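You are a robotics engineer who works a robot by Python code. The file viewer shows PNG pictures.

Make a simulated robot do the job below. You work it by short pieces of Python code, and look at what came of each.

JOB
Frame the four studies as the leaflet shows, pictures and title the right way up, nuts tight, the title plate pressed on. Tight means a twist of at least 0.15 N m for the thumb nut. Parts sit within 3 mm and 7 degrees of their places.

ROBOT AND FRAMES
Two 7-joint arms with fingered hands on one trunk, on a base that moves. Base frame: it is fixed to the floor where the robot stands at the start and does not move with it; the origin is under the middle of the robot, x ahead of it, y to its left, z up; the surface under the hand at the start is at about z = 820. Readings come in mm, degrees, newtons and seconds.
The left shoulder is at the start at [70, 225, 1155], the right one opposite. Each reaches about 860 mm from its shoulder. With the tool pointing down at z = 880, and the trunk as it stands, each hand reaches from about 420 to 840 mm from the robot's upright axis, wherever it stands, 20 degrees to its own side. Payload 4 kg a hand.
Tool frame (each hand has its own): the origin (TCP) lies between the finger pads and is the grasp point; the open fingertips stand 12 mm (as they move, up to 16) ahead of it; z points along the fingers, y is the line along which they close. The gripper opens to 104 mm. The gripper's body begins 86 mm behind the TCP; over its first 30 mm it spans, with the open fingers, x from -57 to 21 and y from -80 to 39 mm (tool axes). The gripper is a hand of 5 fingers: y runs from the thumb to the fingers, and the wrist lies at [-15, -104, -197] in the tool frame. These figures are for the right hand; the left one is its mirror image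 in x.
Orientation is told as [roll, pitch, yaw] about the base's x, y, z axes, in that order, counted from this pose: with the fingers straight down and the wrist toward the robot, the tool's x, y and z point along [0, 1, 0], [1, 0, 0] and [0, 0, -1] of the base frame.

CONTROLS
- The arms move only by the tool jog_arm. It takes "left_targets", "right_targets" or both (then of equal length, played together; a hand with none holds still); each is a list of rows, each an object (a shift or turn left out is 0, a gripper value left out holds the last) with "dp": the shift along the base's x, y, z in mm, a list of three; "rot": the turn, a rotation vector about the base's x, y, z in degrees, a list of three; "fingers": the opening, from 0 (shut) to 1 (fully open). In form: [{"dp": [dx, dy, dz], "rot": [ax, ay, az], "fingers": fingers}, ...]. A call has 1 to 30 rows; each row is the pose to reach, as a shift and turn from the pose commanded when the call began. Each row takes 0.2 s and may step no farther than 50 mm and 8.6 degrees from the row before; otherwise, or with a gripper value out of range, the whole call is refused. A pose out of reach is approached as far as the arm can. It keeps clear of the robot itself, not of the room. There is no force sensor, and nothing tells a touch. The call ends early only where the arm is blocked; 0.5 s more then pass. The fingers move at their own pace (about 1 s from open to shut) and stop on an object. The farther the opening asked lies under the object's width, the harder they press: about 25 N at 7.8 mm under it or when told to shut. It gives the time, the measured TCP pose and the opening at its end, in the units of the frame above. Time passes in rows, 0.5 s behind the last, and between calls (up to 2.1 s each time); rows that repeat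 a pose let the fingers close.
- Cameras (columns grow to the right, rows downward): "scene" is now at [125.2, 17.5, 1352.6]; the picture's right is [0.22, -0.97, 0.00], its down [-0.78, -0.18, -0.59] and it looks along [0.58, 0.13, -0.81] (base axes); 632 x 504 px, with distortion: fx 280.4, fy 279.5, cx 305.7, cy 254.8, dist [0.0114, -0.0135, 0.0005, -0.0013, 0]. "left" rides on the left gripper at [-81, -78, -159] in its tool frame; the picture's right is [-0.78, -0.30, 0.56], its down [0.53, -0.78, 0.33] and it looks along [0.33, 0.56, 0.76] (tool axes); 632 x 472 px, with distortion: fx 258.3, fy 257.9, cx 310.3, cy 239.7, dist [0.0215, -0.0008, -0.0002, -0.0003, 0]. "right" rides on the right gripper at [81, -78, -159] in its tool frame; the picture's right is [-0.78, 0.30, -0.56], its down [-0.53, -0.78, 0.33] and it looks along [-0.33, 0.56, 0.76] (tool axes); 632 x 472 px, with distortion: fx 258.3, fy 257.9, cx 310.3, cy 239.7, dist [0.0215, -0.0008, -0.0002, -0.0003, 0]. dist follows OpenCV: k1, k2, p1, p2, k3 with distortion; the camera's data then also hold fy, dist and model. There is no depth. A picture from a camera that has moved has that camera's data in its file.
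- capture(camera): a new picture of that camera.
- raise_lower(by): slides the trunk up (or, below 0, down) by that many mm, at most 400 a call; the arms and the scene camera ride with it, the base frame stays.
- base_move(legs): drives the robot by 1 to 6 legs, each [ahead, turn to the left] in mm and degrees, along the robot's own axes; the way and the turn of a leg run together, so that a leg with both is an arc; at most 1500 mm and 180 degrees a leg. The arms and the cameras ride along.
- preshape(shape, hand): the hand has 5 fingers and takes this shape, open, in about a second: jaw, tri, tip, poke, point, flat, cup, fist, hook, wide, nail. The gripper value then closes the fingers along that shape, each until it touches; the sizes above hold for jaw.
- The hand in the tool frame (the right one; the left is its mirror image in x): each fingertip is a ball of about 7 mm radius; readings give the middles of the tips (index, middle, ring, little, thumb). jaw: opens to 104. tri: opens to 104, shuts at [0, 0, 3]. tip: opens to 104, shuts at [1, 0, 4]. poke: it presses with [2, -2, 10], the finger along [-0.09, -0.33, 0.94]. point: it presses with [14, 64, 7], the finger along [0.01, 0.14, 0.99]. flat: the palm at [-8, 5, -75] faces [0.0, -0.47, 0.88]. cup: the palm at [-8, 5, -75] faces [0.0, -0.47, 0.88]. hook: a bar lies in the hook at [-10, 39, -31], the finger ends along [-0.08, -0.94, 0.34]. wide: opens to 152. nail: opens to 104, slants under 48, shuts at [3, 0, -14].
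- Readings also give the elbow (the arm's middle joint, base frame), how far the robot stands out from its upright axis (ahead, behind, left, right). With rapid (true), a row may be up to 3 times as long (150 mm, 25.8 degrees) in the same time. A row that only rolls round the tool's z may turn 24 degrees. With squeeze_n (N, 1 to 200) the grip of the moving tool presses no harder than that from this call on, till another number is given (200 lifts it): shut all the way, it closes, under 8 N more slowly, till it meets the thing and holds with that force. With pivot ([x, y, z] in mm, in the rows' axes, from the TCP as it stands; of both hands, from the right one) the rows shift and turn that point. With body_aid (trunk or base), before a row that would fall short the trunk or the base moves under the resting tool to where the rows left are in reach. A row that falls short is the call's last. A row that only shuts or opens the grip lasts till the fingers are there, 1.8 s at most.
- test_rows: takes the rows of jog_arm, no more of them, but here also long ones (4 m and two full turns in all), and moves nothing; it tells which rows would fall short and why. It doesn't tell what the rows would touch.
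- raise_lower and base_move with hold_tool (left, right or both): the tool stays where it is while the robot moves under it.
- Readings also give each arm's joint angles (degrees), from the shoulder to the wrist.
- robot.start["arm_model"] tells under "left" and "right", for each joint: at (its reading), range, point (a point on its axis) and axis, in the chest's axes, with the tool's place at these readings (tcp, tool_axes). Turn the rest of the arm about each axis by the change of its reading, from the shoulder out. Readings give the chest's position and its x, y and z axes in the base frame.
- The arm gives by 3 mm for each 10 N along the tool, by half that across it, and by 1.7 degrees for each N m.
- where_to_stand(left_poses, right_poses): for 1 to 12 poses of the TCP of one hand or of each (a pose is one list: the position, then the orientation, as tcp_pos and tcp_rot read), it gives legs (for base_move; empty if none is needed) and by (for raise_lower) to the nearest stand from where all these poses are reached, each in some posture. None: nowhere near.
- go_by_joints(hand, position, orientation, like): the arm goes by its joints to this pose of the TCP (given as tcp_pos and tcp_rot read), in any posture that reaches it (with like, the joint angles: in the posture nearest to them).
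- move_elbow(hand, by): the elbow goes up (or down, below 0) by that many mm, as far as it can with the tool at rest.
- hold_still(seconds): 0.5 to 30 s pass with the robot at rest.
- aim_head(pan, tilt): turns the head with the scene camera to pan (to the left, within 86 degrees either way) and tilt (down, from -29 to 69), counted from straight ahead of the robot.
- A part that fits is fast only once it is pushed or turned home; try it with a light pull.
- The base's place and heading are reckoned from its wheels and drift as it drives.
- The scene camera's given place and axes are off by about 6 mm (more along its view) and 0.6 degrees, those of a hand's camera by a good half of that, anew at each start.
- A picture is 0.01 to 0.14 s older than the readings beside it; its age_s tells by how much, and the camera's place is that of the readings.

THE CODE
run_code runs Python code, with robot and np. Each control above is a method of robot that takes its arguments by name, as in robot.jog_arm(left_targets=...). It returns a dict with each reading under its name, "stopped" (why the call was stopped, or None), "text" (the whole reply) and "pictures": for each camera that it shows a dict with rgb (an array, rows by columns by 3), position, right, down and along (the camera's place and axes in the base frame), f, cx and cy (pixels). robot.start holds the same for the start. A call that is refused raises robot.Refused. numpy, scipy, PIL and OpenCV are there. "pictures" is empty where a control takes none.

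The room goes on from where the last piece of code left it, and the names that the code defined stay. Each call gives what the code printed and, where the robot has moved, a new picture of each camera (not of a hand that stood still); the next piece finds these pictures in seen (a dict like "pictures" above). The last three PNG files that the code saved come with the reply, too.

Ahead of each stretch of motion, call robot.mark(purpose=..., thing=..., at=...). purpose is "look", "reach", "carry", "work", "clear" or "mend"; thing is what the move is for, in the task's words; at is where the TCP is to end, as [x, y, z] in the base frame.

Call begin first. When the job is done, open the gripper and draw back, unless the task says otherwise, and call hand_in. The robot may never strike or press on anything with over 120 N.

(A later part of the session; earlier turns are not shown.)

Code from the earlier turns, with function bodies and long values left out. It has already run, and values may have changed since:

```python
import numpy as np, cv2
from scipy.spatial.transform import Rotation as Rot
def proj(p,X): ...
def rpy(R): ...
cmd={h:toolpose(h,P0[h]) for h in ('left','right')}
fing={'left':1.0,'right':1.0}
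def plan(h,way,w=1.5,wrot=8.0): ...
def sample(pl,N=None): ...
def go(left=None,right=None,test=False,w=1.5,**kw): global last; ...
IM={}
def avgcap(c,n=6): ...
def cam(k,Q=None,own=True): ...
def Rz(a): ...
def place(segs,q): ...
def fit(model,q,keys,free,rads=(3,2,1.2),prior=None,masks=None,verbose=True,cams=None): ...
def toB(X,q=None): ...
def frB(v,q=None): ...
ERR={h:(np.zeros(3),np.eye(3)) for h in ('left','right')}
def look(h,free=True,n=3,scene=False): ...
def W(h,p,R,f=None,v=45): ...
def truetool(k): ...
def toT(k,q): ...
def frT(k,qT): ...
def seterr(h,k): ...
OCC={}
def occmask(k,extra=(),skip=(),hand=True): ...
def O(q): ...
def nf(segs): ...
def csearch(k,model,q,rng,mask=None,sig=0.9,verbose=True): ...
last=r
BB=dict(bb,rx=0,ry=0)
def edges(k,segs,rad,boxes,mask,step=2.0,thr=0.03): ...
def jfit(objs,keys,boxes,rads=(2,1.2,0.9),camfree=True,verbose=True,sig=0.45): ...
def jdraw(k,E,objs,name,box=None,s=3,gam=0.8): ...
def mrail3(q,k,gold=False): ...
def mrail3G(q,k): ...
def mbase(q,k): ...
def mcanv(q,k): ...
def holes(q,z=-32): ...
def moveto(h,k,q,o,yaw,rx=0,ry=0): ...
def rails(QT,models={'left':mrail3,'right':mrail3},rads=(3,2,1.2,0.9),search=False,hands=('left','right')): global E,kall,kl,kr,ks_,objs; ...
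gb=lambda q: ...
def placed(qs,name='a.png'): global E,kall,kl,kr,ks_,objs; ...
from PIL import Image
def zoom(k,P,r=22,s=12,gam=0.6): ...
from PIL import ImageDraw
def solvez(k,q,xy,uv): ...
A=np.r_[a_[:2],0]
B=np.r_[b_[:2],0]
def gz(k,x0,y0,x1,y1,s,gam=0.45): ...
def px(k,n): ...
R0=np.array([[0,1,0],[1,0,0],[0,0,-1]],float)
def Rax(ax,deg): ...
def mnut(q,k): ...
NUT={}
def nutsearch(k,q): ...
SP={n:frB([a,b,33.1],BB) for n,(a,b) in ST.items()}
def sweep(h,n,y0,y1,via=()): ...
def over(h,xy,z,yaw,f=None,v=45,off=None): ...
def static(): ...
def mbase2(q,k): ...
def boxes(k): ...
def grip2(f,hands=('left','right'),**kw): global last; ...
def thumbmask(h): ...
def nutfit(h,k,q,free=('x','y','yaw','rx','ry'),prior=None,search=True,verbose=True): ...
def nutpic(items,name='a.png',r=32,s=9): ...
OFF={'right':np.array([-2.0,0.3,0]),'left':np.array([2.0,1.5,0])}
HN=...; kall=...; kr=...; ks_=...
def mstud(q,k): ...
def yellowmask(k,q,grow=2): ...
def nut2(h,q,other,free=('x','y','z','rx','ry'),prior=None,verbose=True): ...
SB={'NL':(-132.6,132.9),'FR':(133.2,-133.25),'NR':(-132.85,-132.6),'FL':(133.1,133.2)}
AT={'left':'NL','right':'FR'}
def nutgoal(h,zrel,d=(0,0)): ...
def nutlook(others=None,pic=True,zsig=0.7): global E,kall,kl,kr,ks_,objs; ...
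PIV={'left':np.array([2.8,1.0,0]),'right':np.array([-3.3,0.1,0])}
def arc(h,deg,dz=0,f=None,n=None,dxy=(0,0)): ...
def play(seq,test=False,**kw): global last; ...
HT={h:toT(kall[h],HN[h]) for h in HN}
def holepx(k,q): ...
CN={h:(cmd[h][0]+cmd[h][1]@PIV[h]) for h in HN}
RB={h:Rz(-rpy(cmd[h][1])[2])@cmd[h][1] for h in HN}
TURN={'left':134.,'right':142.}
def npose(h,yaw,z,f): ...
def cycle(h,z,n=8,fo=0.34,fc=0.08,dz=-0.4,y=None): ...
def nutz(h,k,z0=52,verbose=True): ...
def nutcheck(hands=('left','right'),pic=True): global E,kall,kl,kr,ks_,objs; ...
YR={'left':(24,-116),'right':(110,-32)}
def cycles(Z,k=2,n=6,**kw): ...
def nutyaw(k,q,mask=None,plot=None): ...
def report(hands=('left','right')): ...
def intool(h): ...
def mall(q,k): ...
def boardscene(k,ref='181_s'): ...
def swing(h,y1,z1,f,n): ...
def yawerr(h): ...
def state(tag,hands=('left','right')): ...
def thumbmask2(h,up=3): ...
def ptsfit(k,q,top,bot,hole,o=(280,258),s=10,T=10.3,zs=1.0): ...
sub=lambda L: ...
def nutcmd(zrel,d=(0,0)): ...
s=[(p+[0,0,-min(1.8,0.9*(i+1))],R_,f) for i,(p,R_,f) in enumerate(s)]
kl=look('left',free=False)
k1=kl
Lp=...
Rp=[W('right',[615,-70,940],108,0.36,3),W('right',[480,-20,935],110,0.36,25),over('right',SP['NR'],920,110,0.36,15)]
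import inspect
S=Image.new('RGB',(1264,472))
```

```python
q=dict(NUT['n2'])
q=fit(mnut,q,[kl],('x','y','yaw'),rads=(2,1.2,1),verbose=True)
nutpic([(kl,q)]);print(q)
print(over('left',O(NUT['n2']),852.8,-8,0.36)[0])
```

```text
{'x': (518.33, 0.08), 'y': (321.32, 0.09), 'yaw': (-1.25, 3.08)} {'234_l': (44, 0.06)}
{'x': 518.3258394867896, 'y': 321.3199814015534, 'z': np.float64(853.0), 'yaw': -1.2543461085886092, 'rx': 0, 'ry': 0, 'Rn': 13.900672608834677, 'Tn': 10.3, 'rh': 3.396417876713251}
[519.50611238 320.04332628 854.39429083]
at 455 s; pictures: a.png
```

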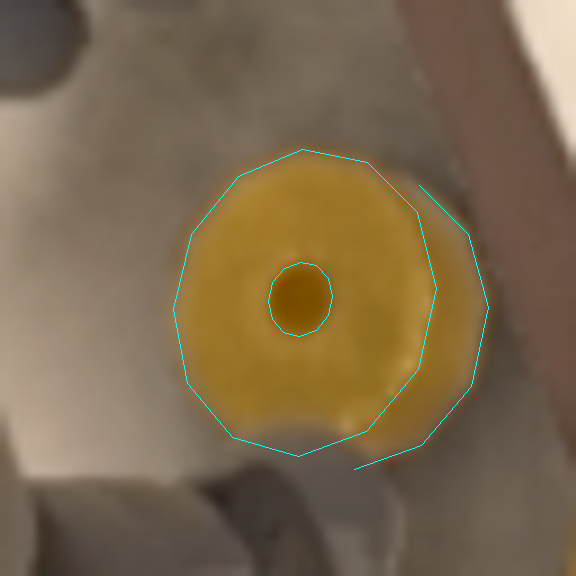

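```python
NUT['n2']=q
ERR['left']=(np.array([1.7,0.6,0.9]),ERR['left'][1])
PIV['right']=np.array([-3.0,0.1,0]);OFF['right']=np.array([-3.0,0.1,0])
robot.mark(purpose='reach',thing='last thumb nut (left), near-right thumb nut (right)',at=[518,319.5,853])
pr=O(HN['right'])
go(left=[over('left',O(q),867,-8,0.36,12),over('left',O(q),852.8,-8,0.36,7)],right=[over('right',pr,906,110,0.36,12),over('right',pr,898.5,110,0.36,5)])
kl=look('left',free=False);kr=look('right',free=False);kall={'left':kl,'right':kr}
q2=nutfit('left',kl,q,free=('x','y','yaw'),search=False)
HN['right']=nutz('right',kr,51.5)
nutpic([(kl,q2),(kr,HN['right'])])
```

```text
left cmd [519.5 320.1 853.7] [-0.1  0.1 -8.2] read [519.6, 321.3, 853.2] [-0.1, 0.1, -8.1] grip 37.7 q [5.8, 74.6, -50.4, 119.1, 13.7, -38.5, 63.7] t 456.7
right cmd [411.4  27.  898.8] [  0.1   0.2 109.7] read [410.8, 29.7, 899.1] [0.2, 0.3, 110.0] grip 38.5 q [62.4, 28.5, -102.0, 116.1, 70.8, -44.9, -23.7] t 456.7
235_l tool [520.44 320.59 853.35] [-0.13  0.19 -8.14] cmd-meas [-0.97 -0.51  0.35] [ 0.02 -0.13 -0.03] tips [[-5.8, 25.8, 4.6], [11.9, 26.4, 2.5], [27.5, 25.3, 0.5], [41.6, 28.8, -11.5], [0.2, -26.9, 2.6]] w 37.7
236_r tool [410.17  27.1  899.12] [  0.19   0.23 109.99] cmd-meas [ 1.23 -0.09 -0.33] [ 0.05 -0.04 -0.27] tips [[6.0, 26.2, 4.2], [-11.0, 25.8, 4.1], [-28.1, 26.3, 0.0], [-42.2, 27.8, -13.0], [-0.2, -26.5, 2.9]] w 38.5
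{'x': (520.39, 0.09), 'y': (321.55, 0.08), 'yaw': (-0.87, 3.28)} {'235_l': (42, 0.13)}
left nut in tool [ 0.95 -0.19  0.35] axis in tool [-0.1 -0.2] yaw-tool 7.3
right 236_r top z_rel 53.59 off [-0.06  0.03] yaw 9.0 tool z 899.1
at 457 s; pictures: scene, right, left, a.png
```

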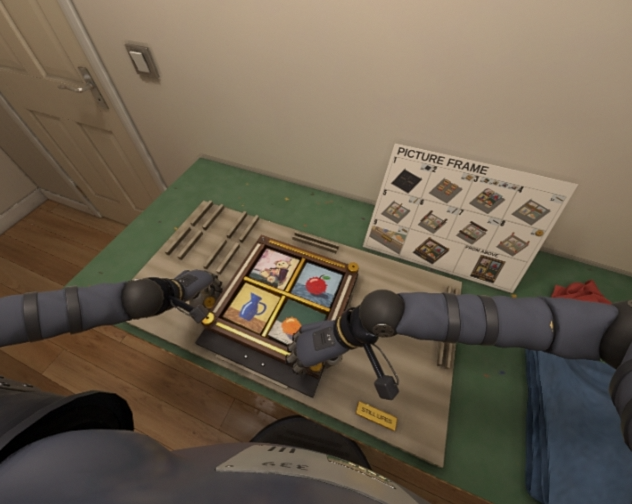

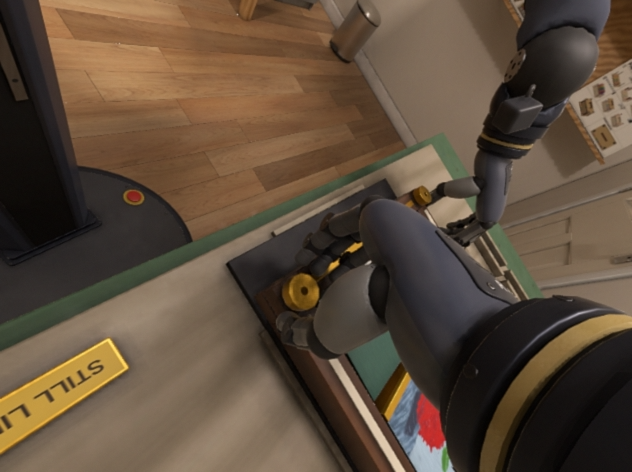

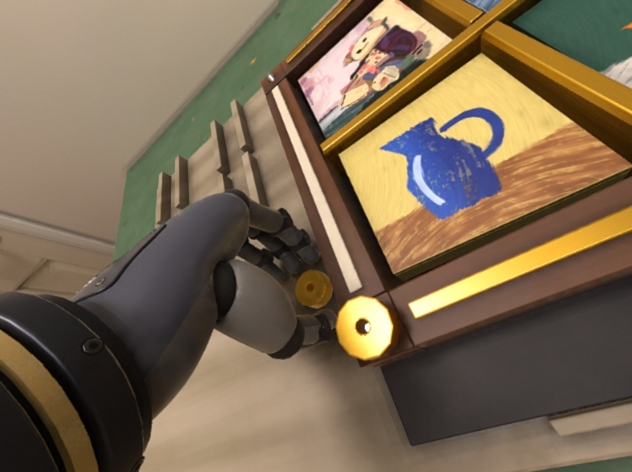

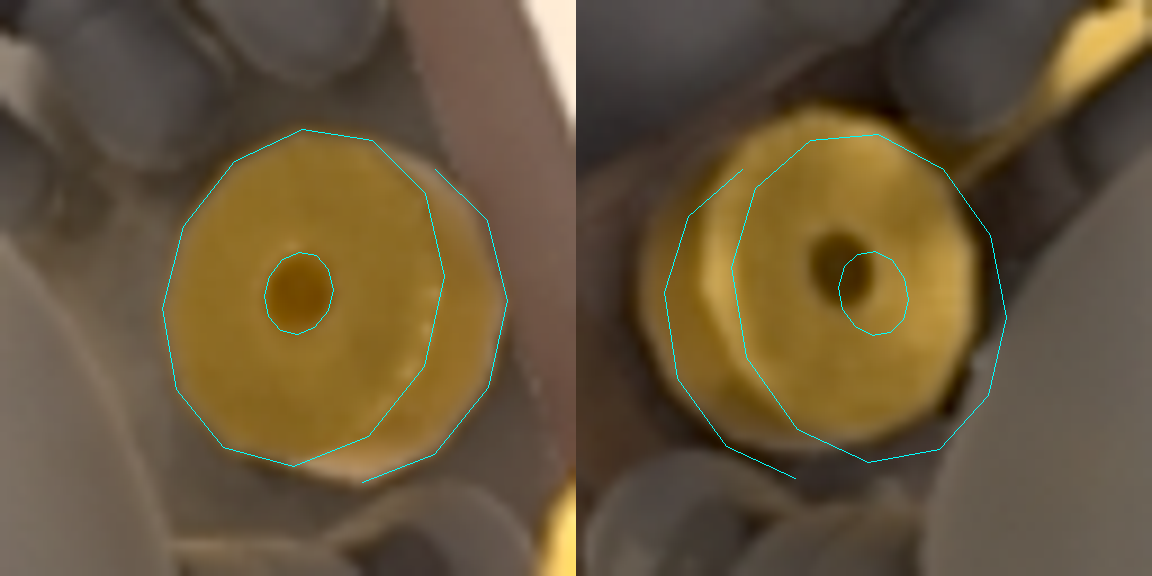

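```python
objs=static();E=jfit(objs,[kl,kr],boxes,rads=(2,1.2,0.9),verbose=False)
print(truetool(kl)[0],truetool(kr)[0])
q2=nutfit('left',kl,q,free=('x','y','yaw'),search=False)
HN['right']=nutz('right',kr,51.5);print(intool('right'))
nutpic([(kl,q2),(kr,HN['right'])])
```

```text
[519.07876812 319.88429679 853.98637642] [409.88977647  27.05086921 899.52586259]
{'x': (519.4, 0.09), 'y': (321.13, 0.08), 'yaw': (0.32, 3.41)} {'235_l': (42, 0.14)}
left nut in tool [1.27 0.15 0.98] axis in tool [-0.1 -0.2] yaw-tool 8.1
right 236_r top z_rel 50.99 off [-0.02 -0.  ] yaw 27.2 tool z 899.5
(array([-5.62, -1.95,  3.93]), array([ 1.5 , -0.04, -0.73]))
at 457 s; pictures: a.png
```

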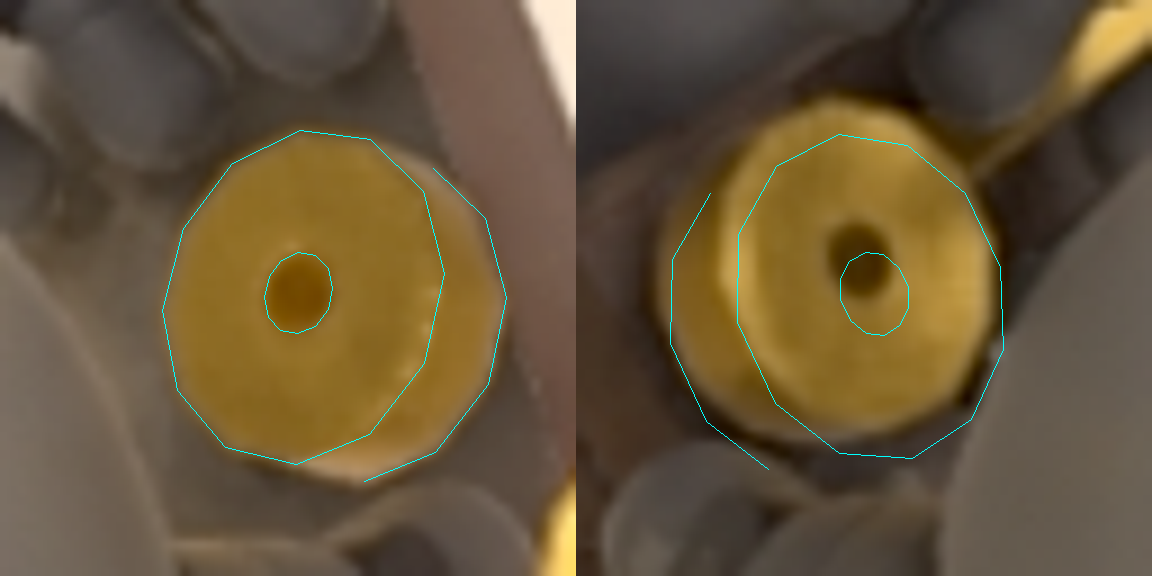

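```python
qq=dict(HN['right'],z=truetool(kr)[0][2]+0.2,Tn=10.3)
qq=nutfit('right',kr,qq,free=('x','y','yaw'))
qq2=nutfit('right',kr,qq,free=('x','y','z','yaw'),search=False)
nutpic([(kr,qq),(kr,qq2)])
```

```text
{'x': (412.5, 0.1), 'y': (27.3, 0.1), 'yaw': (-124.94, 3.68)} {'236_r': (35, 0.23)}
right nut in tool [-2.54 -0.67 -0.2 ] axis in tool [ 0.1 -0.2] yaw-tool 4.9
{'x': (412.43, 0.32), 'y': (27.08, 0.81), 'z': (900.06, 1.29), 'yaw': (-124.99, 3.69)} {'236_r': (35, 0.22)}
right nut in tool [-2.39 -0.85 -0.54] axis in tool [ 0.1 -0.2] yaw-tool 4.8
at 457 s; pictures: a.png
```

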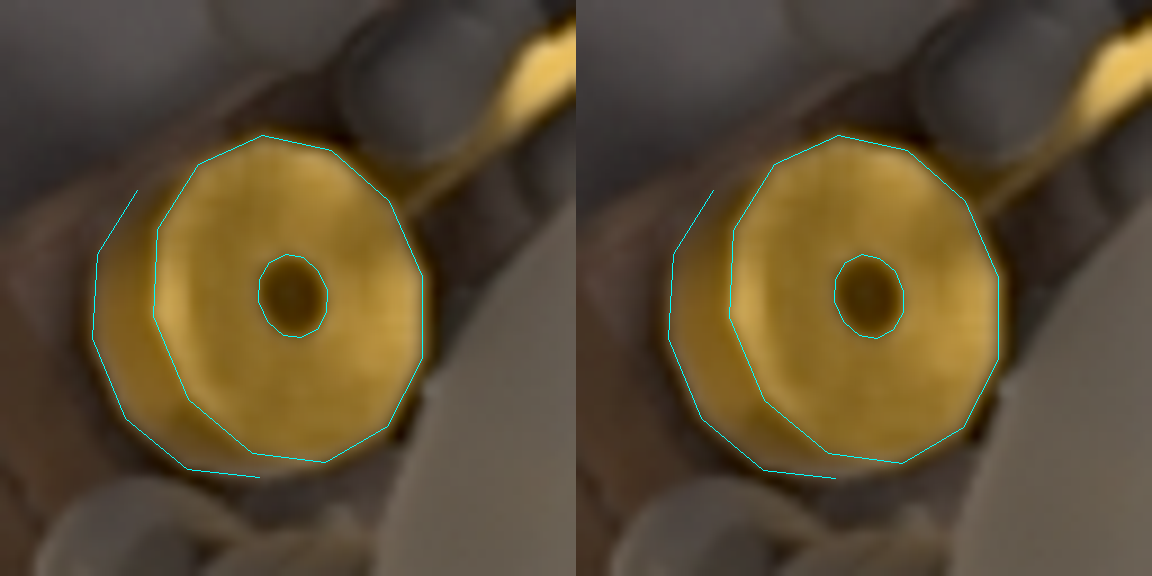

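```python
CN['right']=cmd['right'][0]+cmd['right'][1]@np.array([-2.5,-0.6,0]);PIV['right']=np.array([-2.8,-0.1,0]);RB['right']=Rz(-rpy(cmd['right'][1])[2])@cmd['right'][1];YR['right']=(110,-30)
print(CN['right'],rpy(RB['right']))
robot.mark(purpose='reach',thing='last thumb nut (left), near-right thumb nut (right)',at=[518,319.5,853])
r=robot.jog_arm(left_targets=[{'fingers':0.0}],right_targets=[{'fingers':0.08}],squeeze_n=12);last=r;fing['left']=0.0;fing['right']=0.08
print(r['left_grip_width'],r['right_grip_width'],r['stopped'])
kl=look('left',free=False);kr=look('right',free=False);kall={'left':kl,'right':kr}
objs=static();E=jfit(objs,[kl],boxes,rads=(2,1.2,0.9),verbose=False)
q2=nutfit('left',kl,q2)
qq=nutfit('right',kr,dict(frT(kr,toT('236_r',qq))),free=('x','y','yaw'))
nutpic([(kl,q2),(kr,qq)])
```

```text
[413.9505374   27.29350677 898.78916486] [0.13313798 0.19629715 0.        ]
19.4 16.0 None
237_l tool [520.58 320.48 853.62] [-0.09  0.18 -8.14] cmd-meas [-1.12 -0.4   0.08] [-0.01 -0.12 -0.02] tips [[-6.5, 16.4, 3.2], [10.8, 18.1, 3.9], [28.3, 11.7, 0.5], [42.4, 12.7, -12.2], [-0.9, -19.2, 2.6]] w 19.4
238_r tool [412.26  26.95 899.49] [  0.22   0.21 109.83] cmd-meas [-0.87  0.06 -0.7 ] [ 0.05 -0.08 -0.11] tips [[6.0, 14.4, 4.5], [-11.2, 16.2, 4.0], [-28.4, 8.4, 0.0], [-42.7, 9.7, -12.4], [0.0, -18.7, 3.7]] w 16.0
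{'x': (520.01, 0.13), 'y': (321.61, 0.1), 'yaw': (-1.04, 4.08), 'rx': (2.49, 1.22), 'ry': (1.17, 1.3)} {'237_l': (37, 0.18)}
left nut in tool [1.98 0.34 0.7 ] axis in tool [-2.4  1.2] yaw-tool 6.8
{'x': (415.36, 0.09), 'y': (27.84, 0.1), 'yaw': (-125.76, 4.02)} {'238_r': (34, 0.17)}
right nut in tool [-3.21 -0.21 -0.2 ] axis in tool [ 0.1 -0.2] yaw-tool 4.4
at 458 s; pictures: scene, right, left, a.png
```

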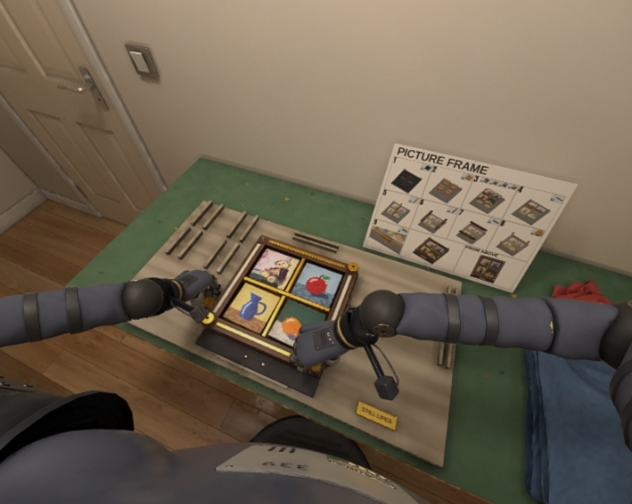

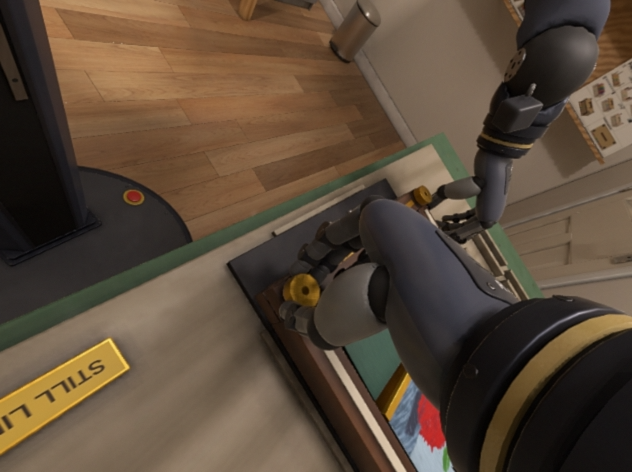

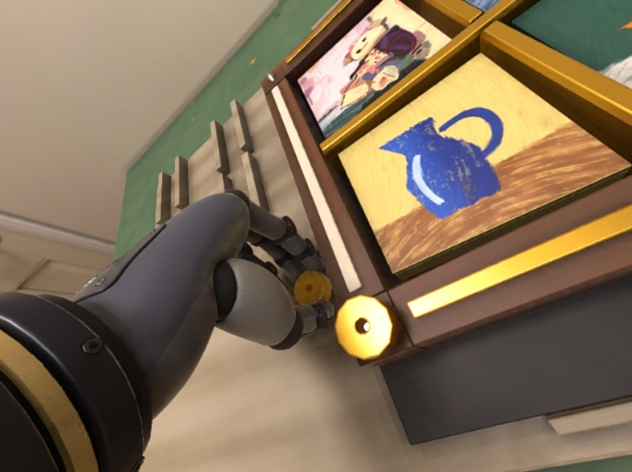

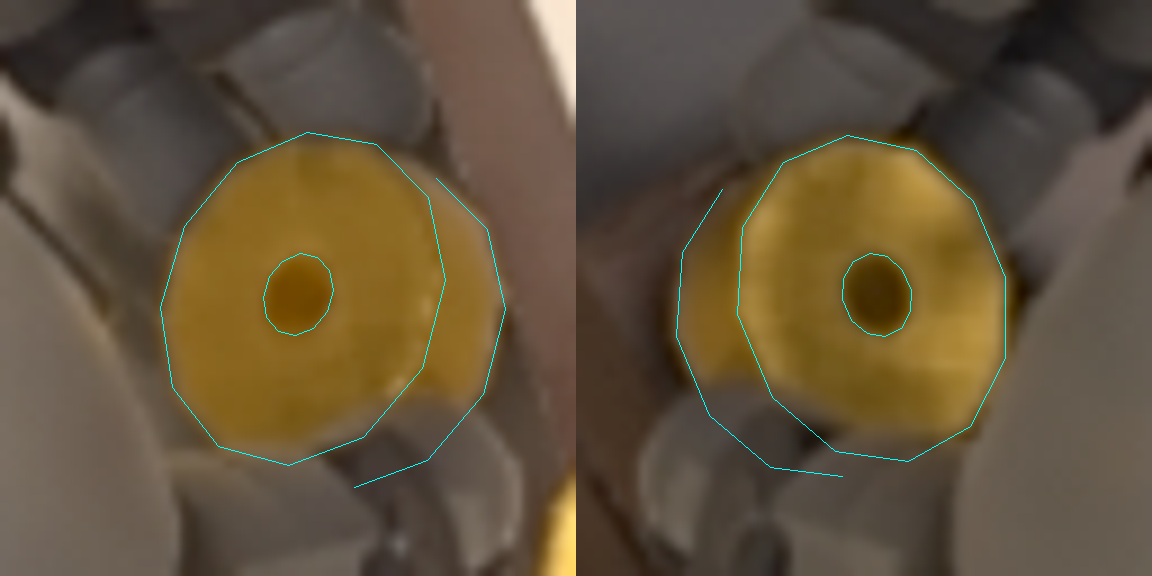

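```python
def poses(h,wps,w=1.5):
    A_=sample(plan(h,wps,w))
    return [(a[:3],Rot.from_rotvec(a[3:6],degrees=True).as_matrix()@cmd[h][1],float(np.clip(a[6],0,1))) for a in A_]
HT['left']=toT(kl,dict(q2,rx=0,ry=0));AT['left']='FL'
OFF['left']=np.array([2.0,0.3,0]);ERR['left']=(np.array([0.3,0.3,0.3]),ERR['left'][1])
p0=cmd['left'][0];sp=SP['FL']
wl=[(p0+[0,0,12],cmd['left'][1],0,8),(p0+[0,0,66],cmd['left'][1],0,25),over('left',sp,925,24,0,45),over('left',sp,907.5,24,0,9)]
PL=poses('left',wl);print(len(PL),[np.round(p[0],0).tolist() for p in PL])
z=898.6
sr=[npose('right',110+(-140)*i/6,z-0.3*i/6,0.08) for i in range(1,7)]
sr+=cycle('right',z-0.3,n=6,dz=-0.3,y=-30)
print(len(sr))
play({'left':PL,'right':sr},test=True)
```

```text
12 [[519.0, 320.0, 856.0], [519.0, 320.0, 865.0], [519.0, 320.0, 884.0], [521.0, 319.0, 908.0], [545.0, 310.0, 920.0], [586.0, 294.0, 922.0], [628.0, 278.0, 923.0], [670.0, 262.0, 924.0], [709.0, 247.0, 924.0], [724.0, 241.0, 919.0], [724.0, 241.0, 911.0], [724.0, 241.0, 908.0]]
20
every row is in reach
at 458 s; pictures: scene
```

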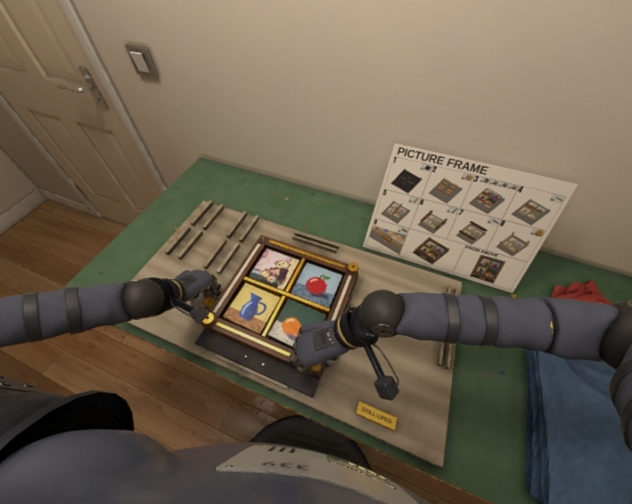

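```python
A_=sample(plan('left',wl,1.5),20)
PL=[(a[:3],Rot.from_rotvec(a[3:6],degrees=True).as_matrix()@cmd['left'][1],0.0) for a in A_]
robot.mark(purpose='carry',thing='last thumb nut to the far-left stud; right hand runs its nut down',at=[724,241,908])
play({'left':PL,'right':sr});TURN['right']+=280
nutlook(others={'left':['r']})
HN['right']=nutz('right',kr,51);print(intool('right'))
```

```text
left cmd [724.4 241.2 907.8] [-0.   0.1 23.8] read [727.4, 242.3, 908.4] [0.2, 0.1, 23.8] grip 17.6 t 462.9
right cmd [415.4  29.7 898. ] [  0.1   0.2 -30. ] read [415.2, 29.9, 898.0] [0.3, 0.3, -30.5] grip 15.9 t 462.9
239_r tool [416.22  31.73 898.38] [  0.29   0.38 -30.41] cmd-meas [-0.79 -2.06 -0.37] [-0.23 -0.08  0.41] tips [[6.2, 14.8, 4.1], [-11.4, 16.9, 4.7], [-27.7, 10.4, 0.5], [-42.9, 12.3, -11.7], [0.5, -17.1, 3.2]] w 15.9
240_l tool [724.91 242.08 906.5 ] [ 0.21  0.08 23.76] cmd-meas [-0.49 -0.91  1.3 ] [-0.24 -0.08  0.07] tips [[-6.6, 14.8, 3.5], [10.8, 18.1, 3.9], [27.4, 10.2, 0.0], [42.3, 12.1, -12.1], [0.2, -17.9, 3.2]] w 17.6
left nut B [133.47 134.7   59.45] in tool [3.01 0.25 0.85] tilt 1.2 0.3
   off stud [0.37 1.5 ] tool z 907.6 yaw 3.3
right 239_r top z_rel 51.45 off [-0.19 -0.02] yaw 18.7 tool z 900.1
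(array([-2.94,  1.65,  4.48]), array([-0.47, -0.83, -2.1 ]))
at 463 s; pictures: scene, right, left, a.png
```

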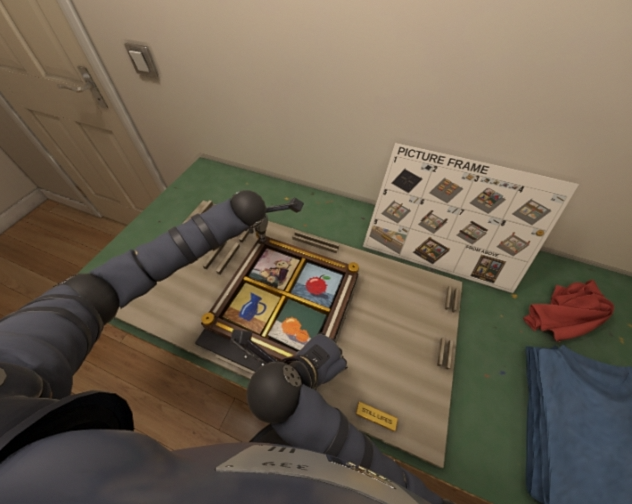

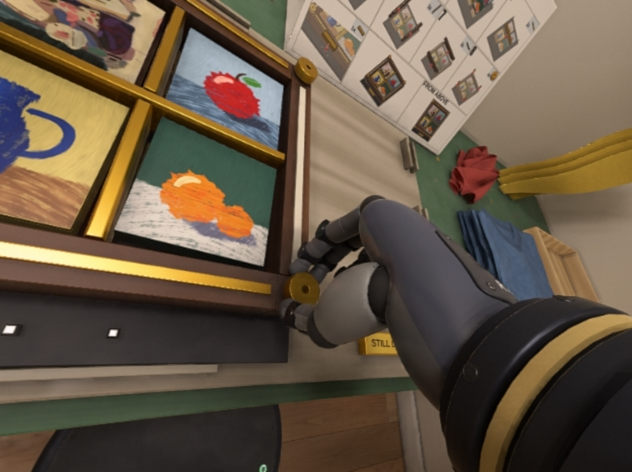

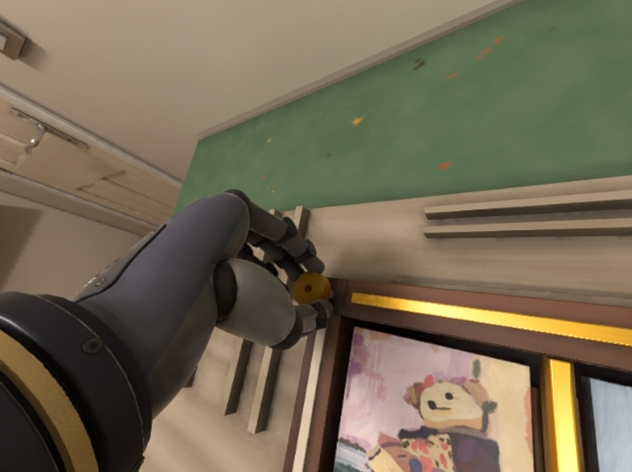

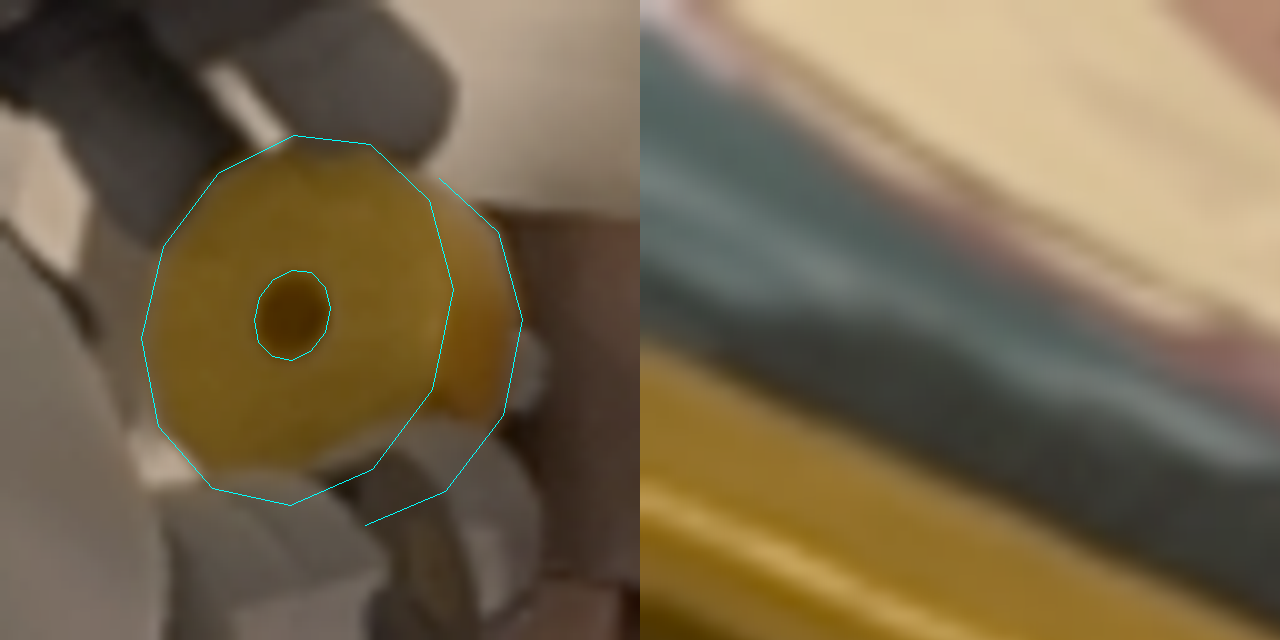

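```python
S=Image.new('RGB',(1280,640))
for i,k in enumerate([kl,ks_]):
    r=32 if i==0 else 20;s=320//r;q=HN['left']
    im,(x0,y0)=zoom(k,O(q)-[0,0,8],r=r,s=s,gam=0.6);d=ImageDraw.Draw(im)
    for a,b in nf(place(mnut(q,k),q)):
        u=(proj(cam(k),np.array([a,b]))-[x0,y0]+0.5)*s;d.line([tuple(u[0]),tuple(u[1])],fill=(0,255,255))
    for z in (33,41):
        t=np.linspace(0,2*np.pi,30);P=np.array([frB([SB['FL'][0]+3*np.cos(a),SB['FL'][1]+3*np.sin(a),z],BB) for a in t]);u=(proj(cam(k),P)-[x0,y0]+0.5)*s;d.line([tuple(x) for x in u],fill=(255,0,0))
    S.paste(im,(i*640,0))
S.save('a.png')
jdraw(objs,kl) if False else None
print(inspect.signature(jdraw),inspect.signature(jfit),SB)
```

```text
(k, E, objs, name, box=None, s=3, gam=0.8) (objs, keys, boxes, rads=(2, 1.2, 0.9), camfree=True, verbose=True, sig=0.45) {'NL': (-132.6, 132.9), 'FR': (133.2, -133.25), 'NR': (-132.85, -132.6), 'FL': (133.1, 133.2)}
at 463 s; pictures: a.png
```

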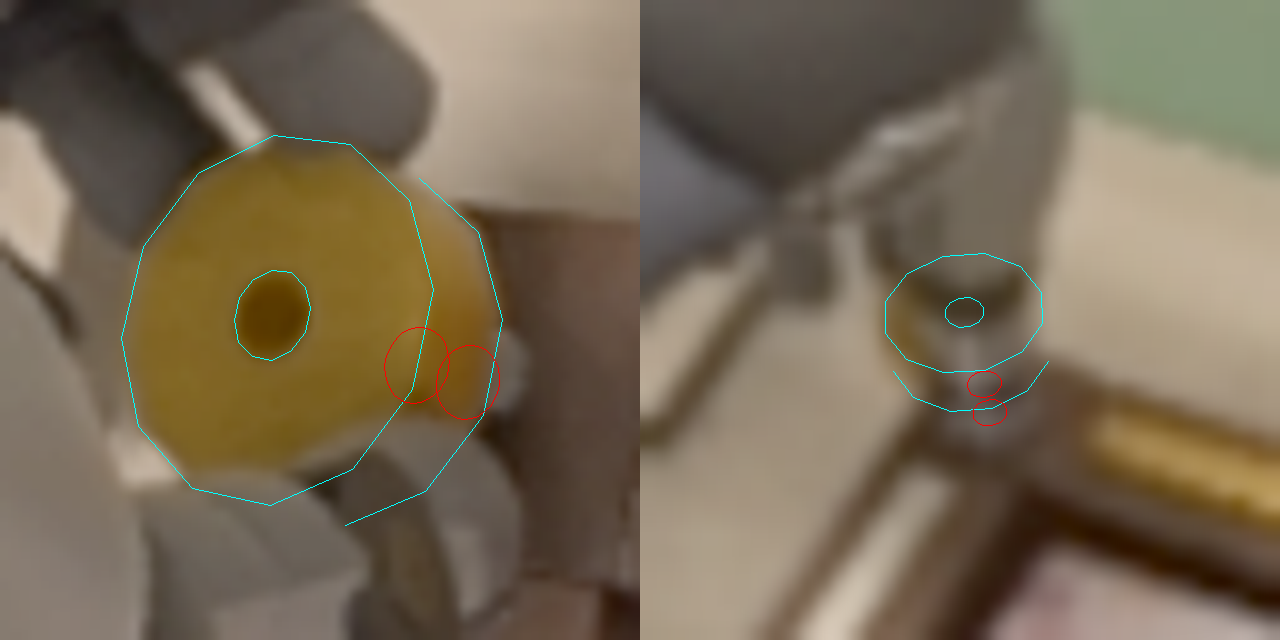

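```python
jdraw(kl,E,objs,'a.png',box=(280,240,632,472),s=4,gam=0.6)
print(boxes.get(kl) if hasattr(boxes,'get') else boxes)
print(truetool(kl),nutgoal('left',50.3)-cmd['left'][0])
```

```text
a.png box (280, 240, 632, 472) scale 4
<function boxes at 0x7f9f19a76de0>
(array([725.32942289, 241.55594554, 907.59249403]), array([[-0.40452984,  0.91452359, -0.00148933],
       [ 0.91451855,  0.40453256,  0.00303928],
       [ 0.00338198, -0.00013254, -0.99999427]])) [-0.62716832 -1.41783613 -9.15322455]
at 463 s; pictures: a.png
```

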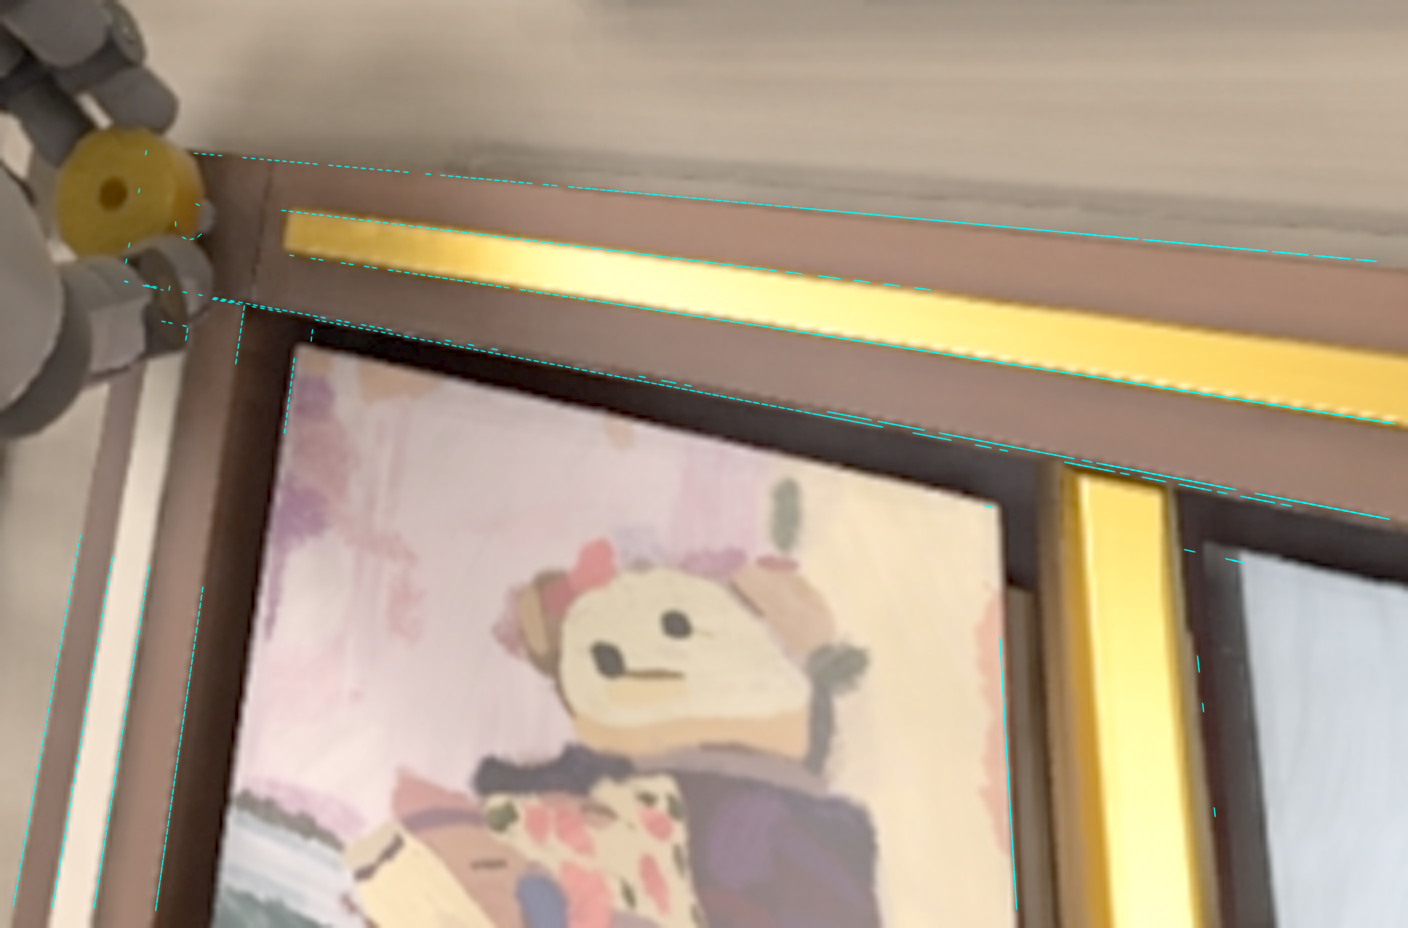

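```python
P=frB([*SB['FL'],37],BB);L=[]
for k in IM:
    if k[-1] in 'lr' and k.split('_')[0].isdigit() and int(k.split('_')[0])>=190:
        try:
            p=cam(k)
        except Exception as e: continue
        d=np.linalg.norm(p['position']-P);u=proj(p,P[None])[0]
        if d<420 and 20<u[0]<612 and 20<u[1]<452 and (P-p['position'])@p['_R'][:,2]>0 if '_R' in p else False: L.append((k,round(d),u.round()))
print(L)
S=Image.new('RGB',(1600,400*((len(L[:12])+3)//4)))
for i,(k,_,_) in enumerate(L[:12]):
    im,(x0,y0)=zoom(k,P,r=20,s=10,gam=0.6);d=ImageDraw.Draw(im)
    for z in (33,41):
        t=np.linspace(0,2*np.pi,30);Q=np.array([frB([SB['FL'][0]+3*np.cos(a),SB['FL'][1]+3*np.sin(a),z],BB) for a in t]);u=(proj(cam(k),Q)-[x0,y0]+0.5)*10;d.line([tuple(x) for x in u],fill=(255,0,0))
    d.text((5,5),k,fill=(255,255,0));S.paste(im,(i%4*400,i//4*400))
S.save('a.png')
```

```text
[('190_l', 354, array([354.,  44.])), ('191_r', 378, array([311.,  82.])), ('192_l', 408, array([216., 160.])), ('209_r', 400, array([372., 133.])), ('210_l', 400, array([129., 372.])), ('211_r', 404, array([375., 138.])), ('212_l', 403, array([128., 373.])), ('213_r', 403, array([378., 135.])), ('214_l', 402, array([128., 374.])), ('215_r', 390, array([346., 103.])), ('216_l', 390, array([122., 440.])), ('217_r', 390, array([343., 103.])), ('218_l', 389, array([123., 443.])), ('219_r', 385, array([334.,  91.])), ('220_l', 410, array([307.,  28.])), ('221_r', 383, array([330.,  91.])), ('222_l', 410, array([306.,  27.])), ('234_l', 332, array([284.,  98.])), ('235_l', 320, array([269.,  78.])), ('237_l', 319, array([268.,  78.])), ('240_l', 214, array([325., 294.]))]
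at 463 s; pictures: a.png
```

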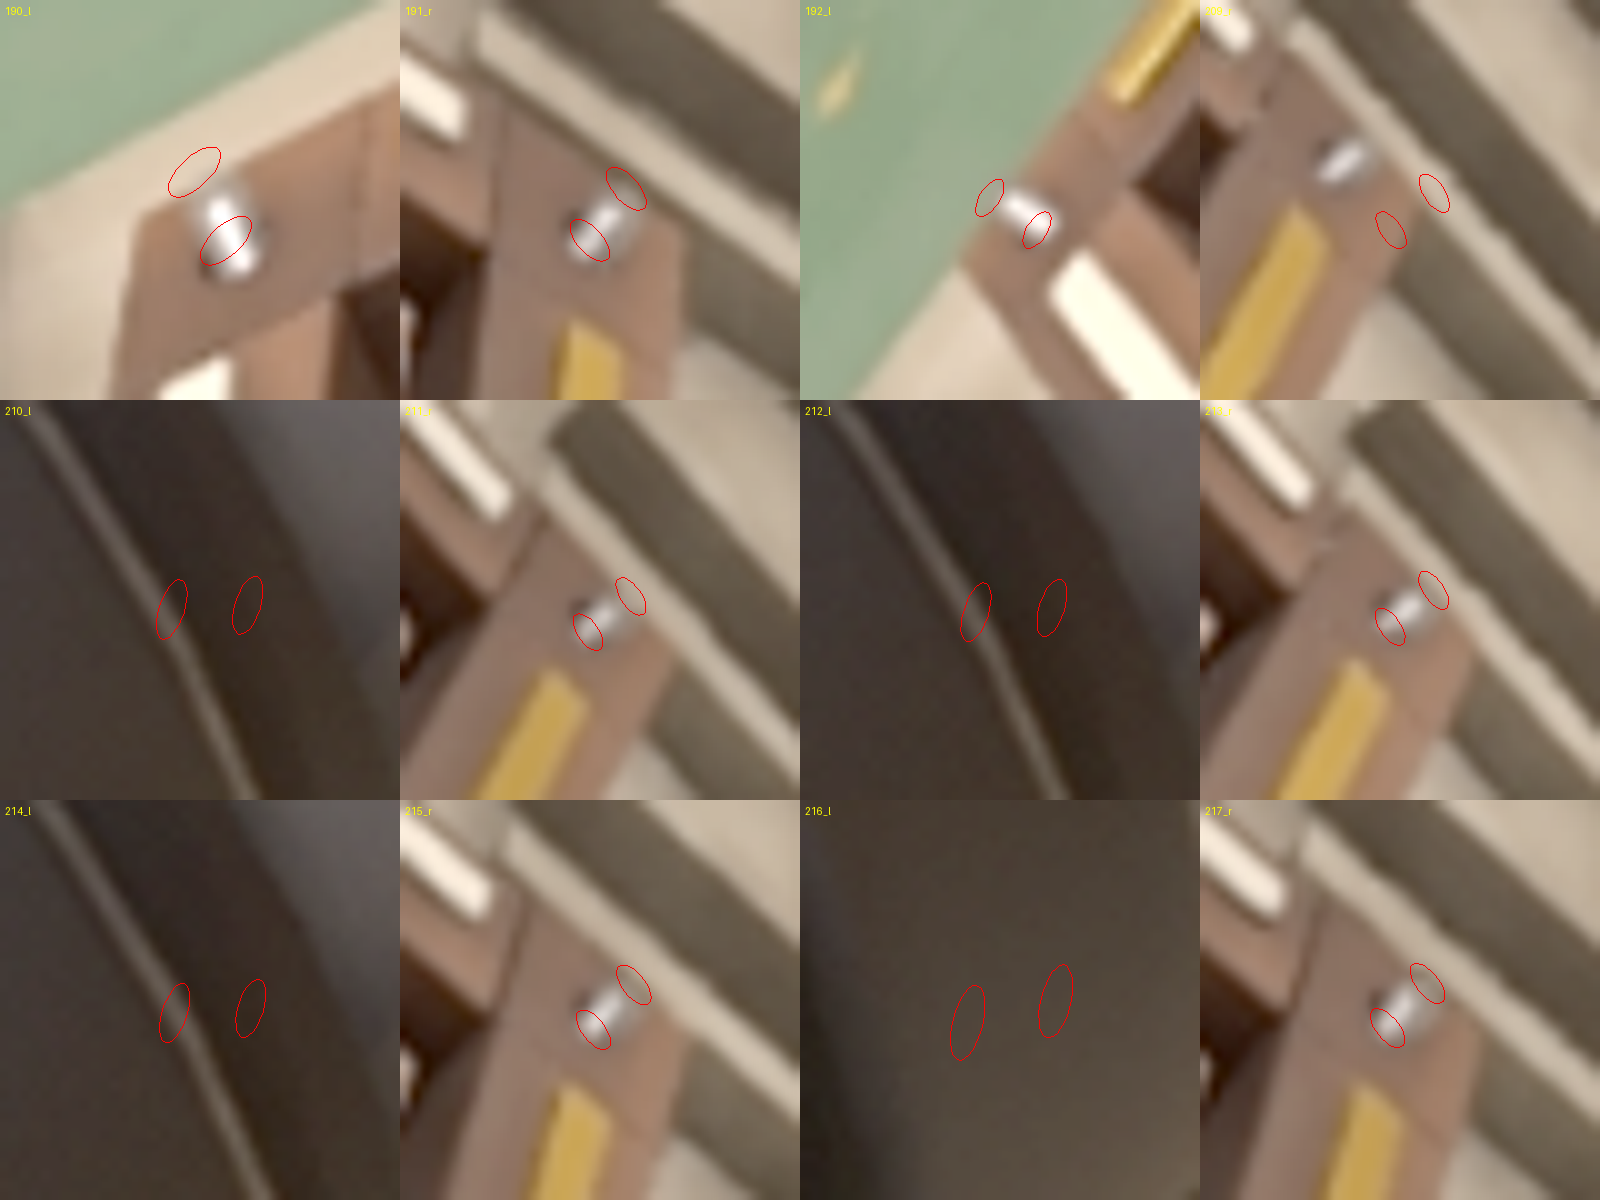

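```python
k=kl;im8=avgcap('left',8);IM['240b_l']=im8
P=frB([*SB['FL'],33],BB);u0=proj(cam(k),P[None])[0];print(u0)
x0,y0=int(u0[0])-14,int(u0[1])-14;s=30
a=im8['rgb'][y0:y0+28,x0:x0+28].astype(float)
b=np.clip((a/255)**0.6*1.5,0,1)*255
im=Image.fromarray(b.astype(np.uint8)).resize((28*s,28*s),Image.BICUBIC);d=ImageDraw.Draw(im)
for z,r_ in ((33,3),(33,4.5),(41,3),(29,3)):
    t=np.linspace(0,2*np.pi,30);Q=np.array([frB([SB['FL'][0]+r_*np.cos(a_),SB['FL'][1]+r_*np.sin(a_),z],BB) for a_ in t]);u=(proj(cam(k),Q)-[x0,y0]+0.5)*s;d.line([tuple(x) for x in u],fill=(255,0,0))
for e,c in ((A,(0,255,0)),(B,(0,0,255))):
    u=(proj(cam(k),np.array([P,P+5*e]))-[x0,y0]+0.5)*s;d.line([tuple(x) for x in u],fill=c,width=2)
im.save('a.png')
```

```text
[327.25380782 294.7187567 ]
at 463 s; pictures: a.png
```

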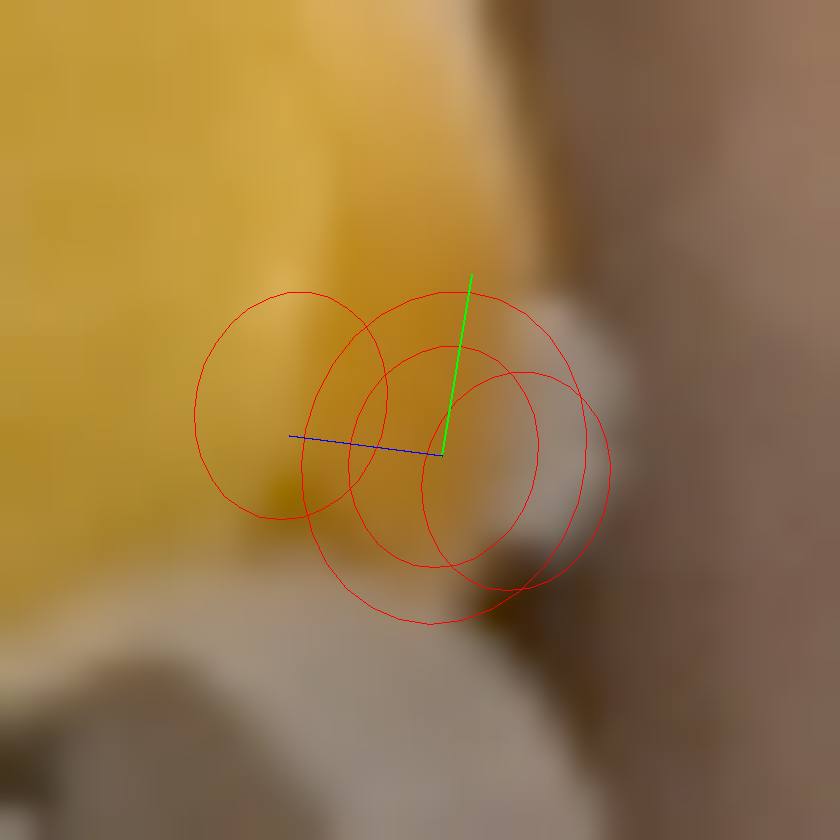

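```python
x0,y0,x1,y1,s=280,240,632,472,4
im=gz('240b_l',x0,y0,x1,y1,s,0.6);d=ImageDraw.Draw(im)
for n,c in (('can',(255,0,0)),('GF',(0,255,255)),('WL',(0,255,0))):
    o=objs[n]
    for a,b in nf(place(o['model'](o['q'],kl),o['q'])):
        Q=np.linspace(a,b,20);u=(proj(cam(kl),Q)-[x0,y0]+0.5)*s;d.line([tuple(x) for x in u],fill=c)
    print(n,toB(O(o['q']),BB).round(2),o['q']['yaw'])
im.save('a.png')
```

```text
can [0. 0. 0.] -9.95
GF [133.    0.   33.2] -99.95
WL [  0.62 132.19  33.2 ] -9.966500506636693
at 463 s; pictures: a.png
```

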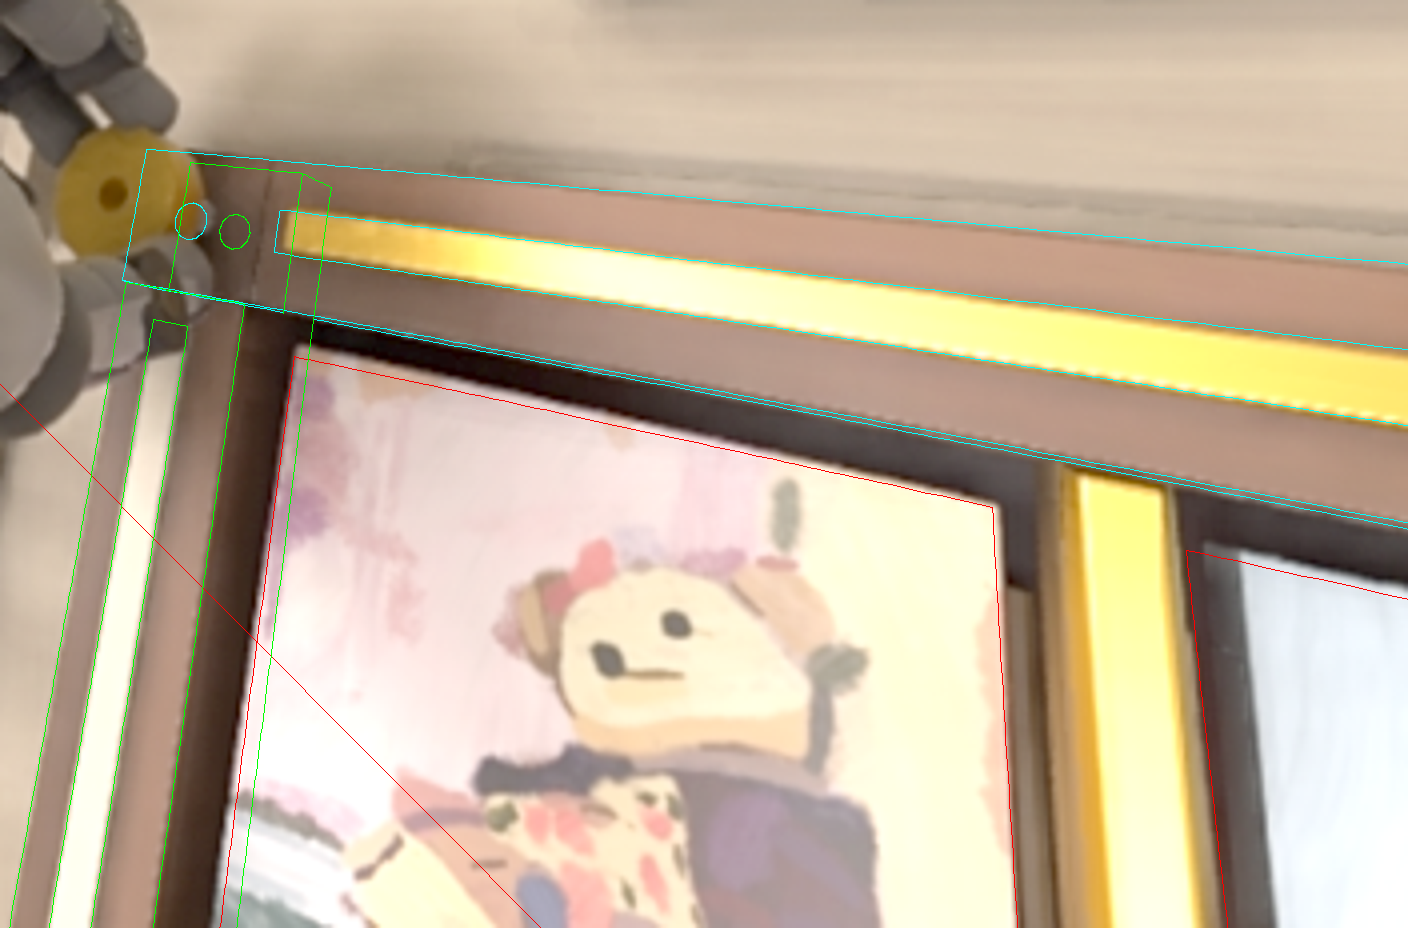

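```python
g=nutgoal('left',50.3,d=(1.5,-0.6));print(g-cmd['left'][0])
Rl=cmd['left'][1];p0=cmd['left'][0]
robot.mark(purpose='carry',thing='last thumb nut onto the far-left stud',at=g.round(1).tolist())
seq=[(np.r_[g[:2],p0[2]-0.5],Rl,0.0),(np.r_[g[:2],p0[2]-2],Rl,0.0),(np.r_[g[:2],p0[2]-4.5],Rl,0.0),(np.r_[g[:2],p0[2]-7],Rl,0.0),(g,Rl,0.0)]
play({'left':seq})
HT['left']=toT(kl,HN['left'])
nutlook(others={'left':['r']})
```

```text
[ 0.74659683 -2.26799453 -9.15322455]
left cmd [725.2 238.9 898.6] [-0.   0.1 23.8] read [726.9, 238.7, 902.3] [0.1, -0.2, 23.8] grip 18.6 t 464.4
241_r tool [416.09  31.94 898.55] [  0.28   0.27 -30.4 ] cmd-meas [-0.66 -2.27 -0.54] [-0.16  0.01  0.4 ] tips [[6.2, 14.8, 4.1], [-11.4, 16.9, 4.7], [-27.7, 10.4, 0.5], [-42.9, 12.3, -11.7], [0.5, -17.1, 3.2]] w 15.3
242_l tool [726.67 239.48 902.49] [-0.06 -0.13 23.85] cmd-meas [-1.5  -0.58 -3.84] [-0.08  0.22 -0.02] tips [[-5.7, 14.5, 4.2], [10.8, 18.1, 3.9], [27.4, 10.2, 0.0], [42.3, 12.1, -12.1], [0.2, -17.9, 3.2]] w 18.6
left nut B [134.82 134.06  55.45] in tool [4.14 1.14 0.52] tilt -0.5 -0.1
   off stud [1.72 0.86] tool z 903.3 yaw 10.6
at 464 s; pictures: scene, left, a.png
```

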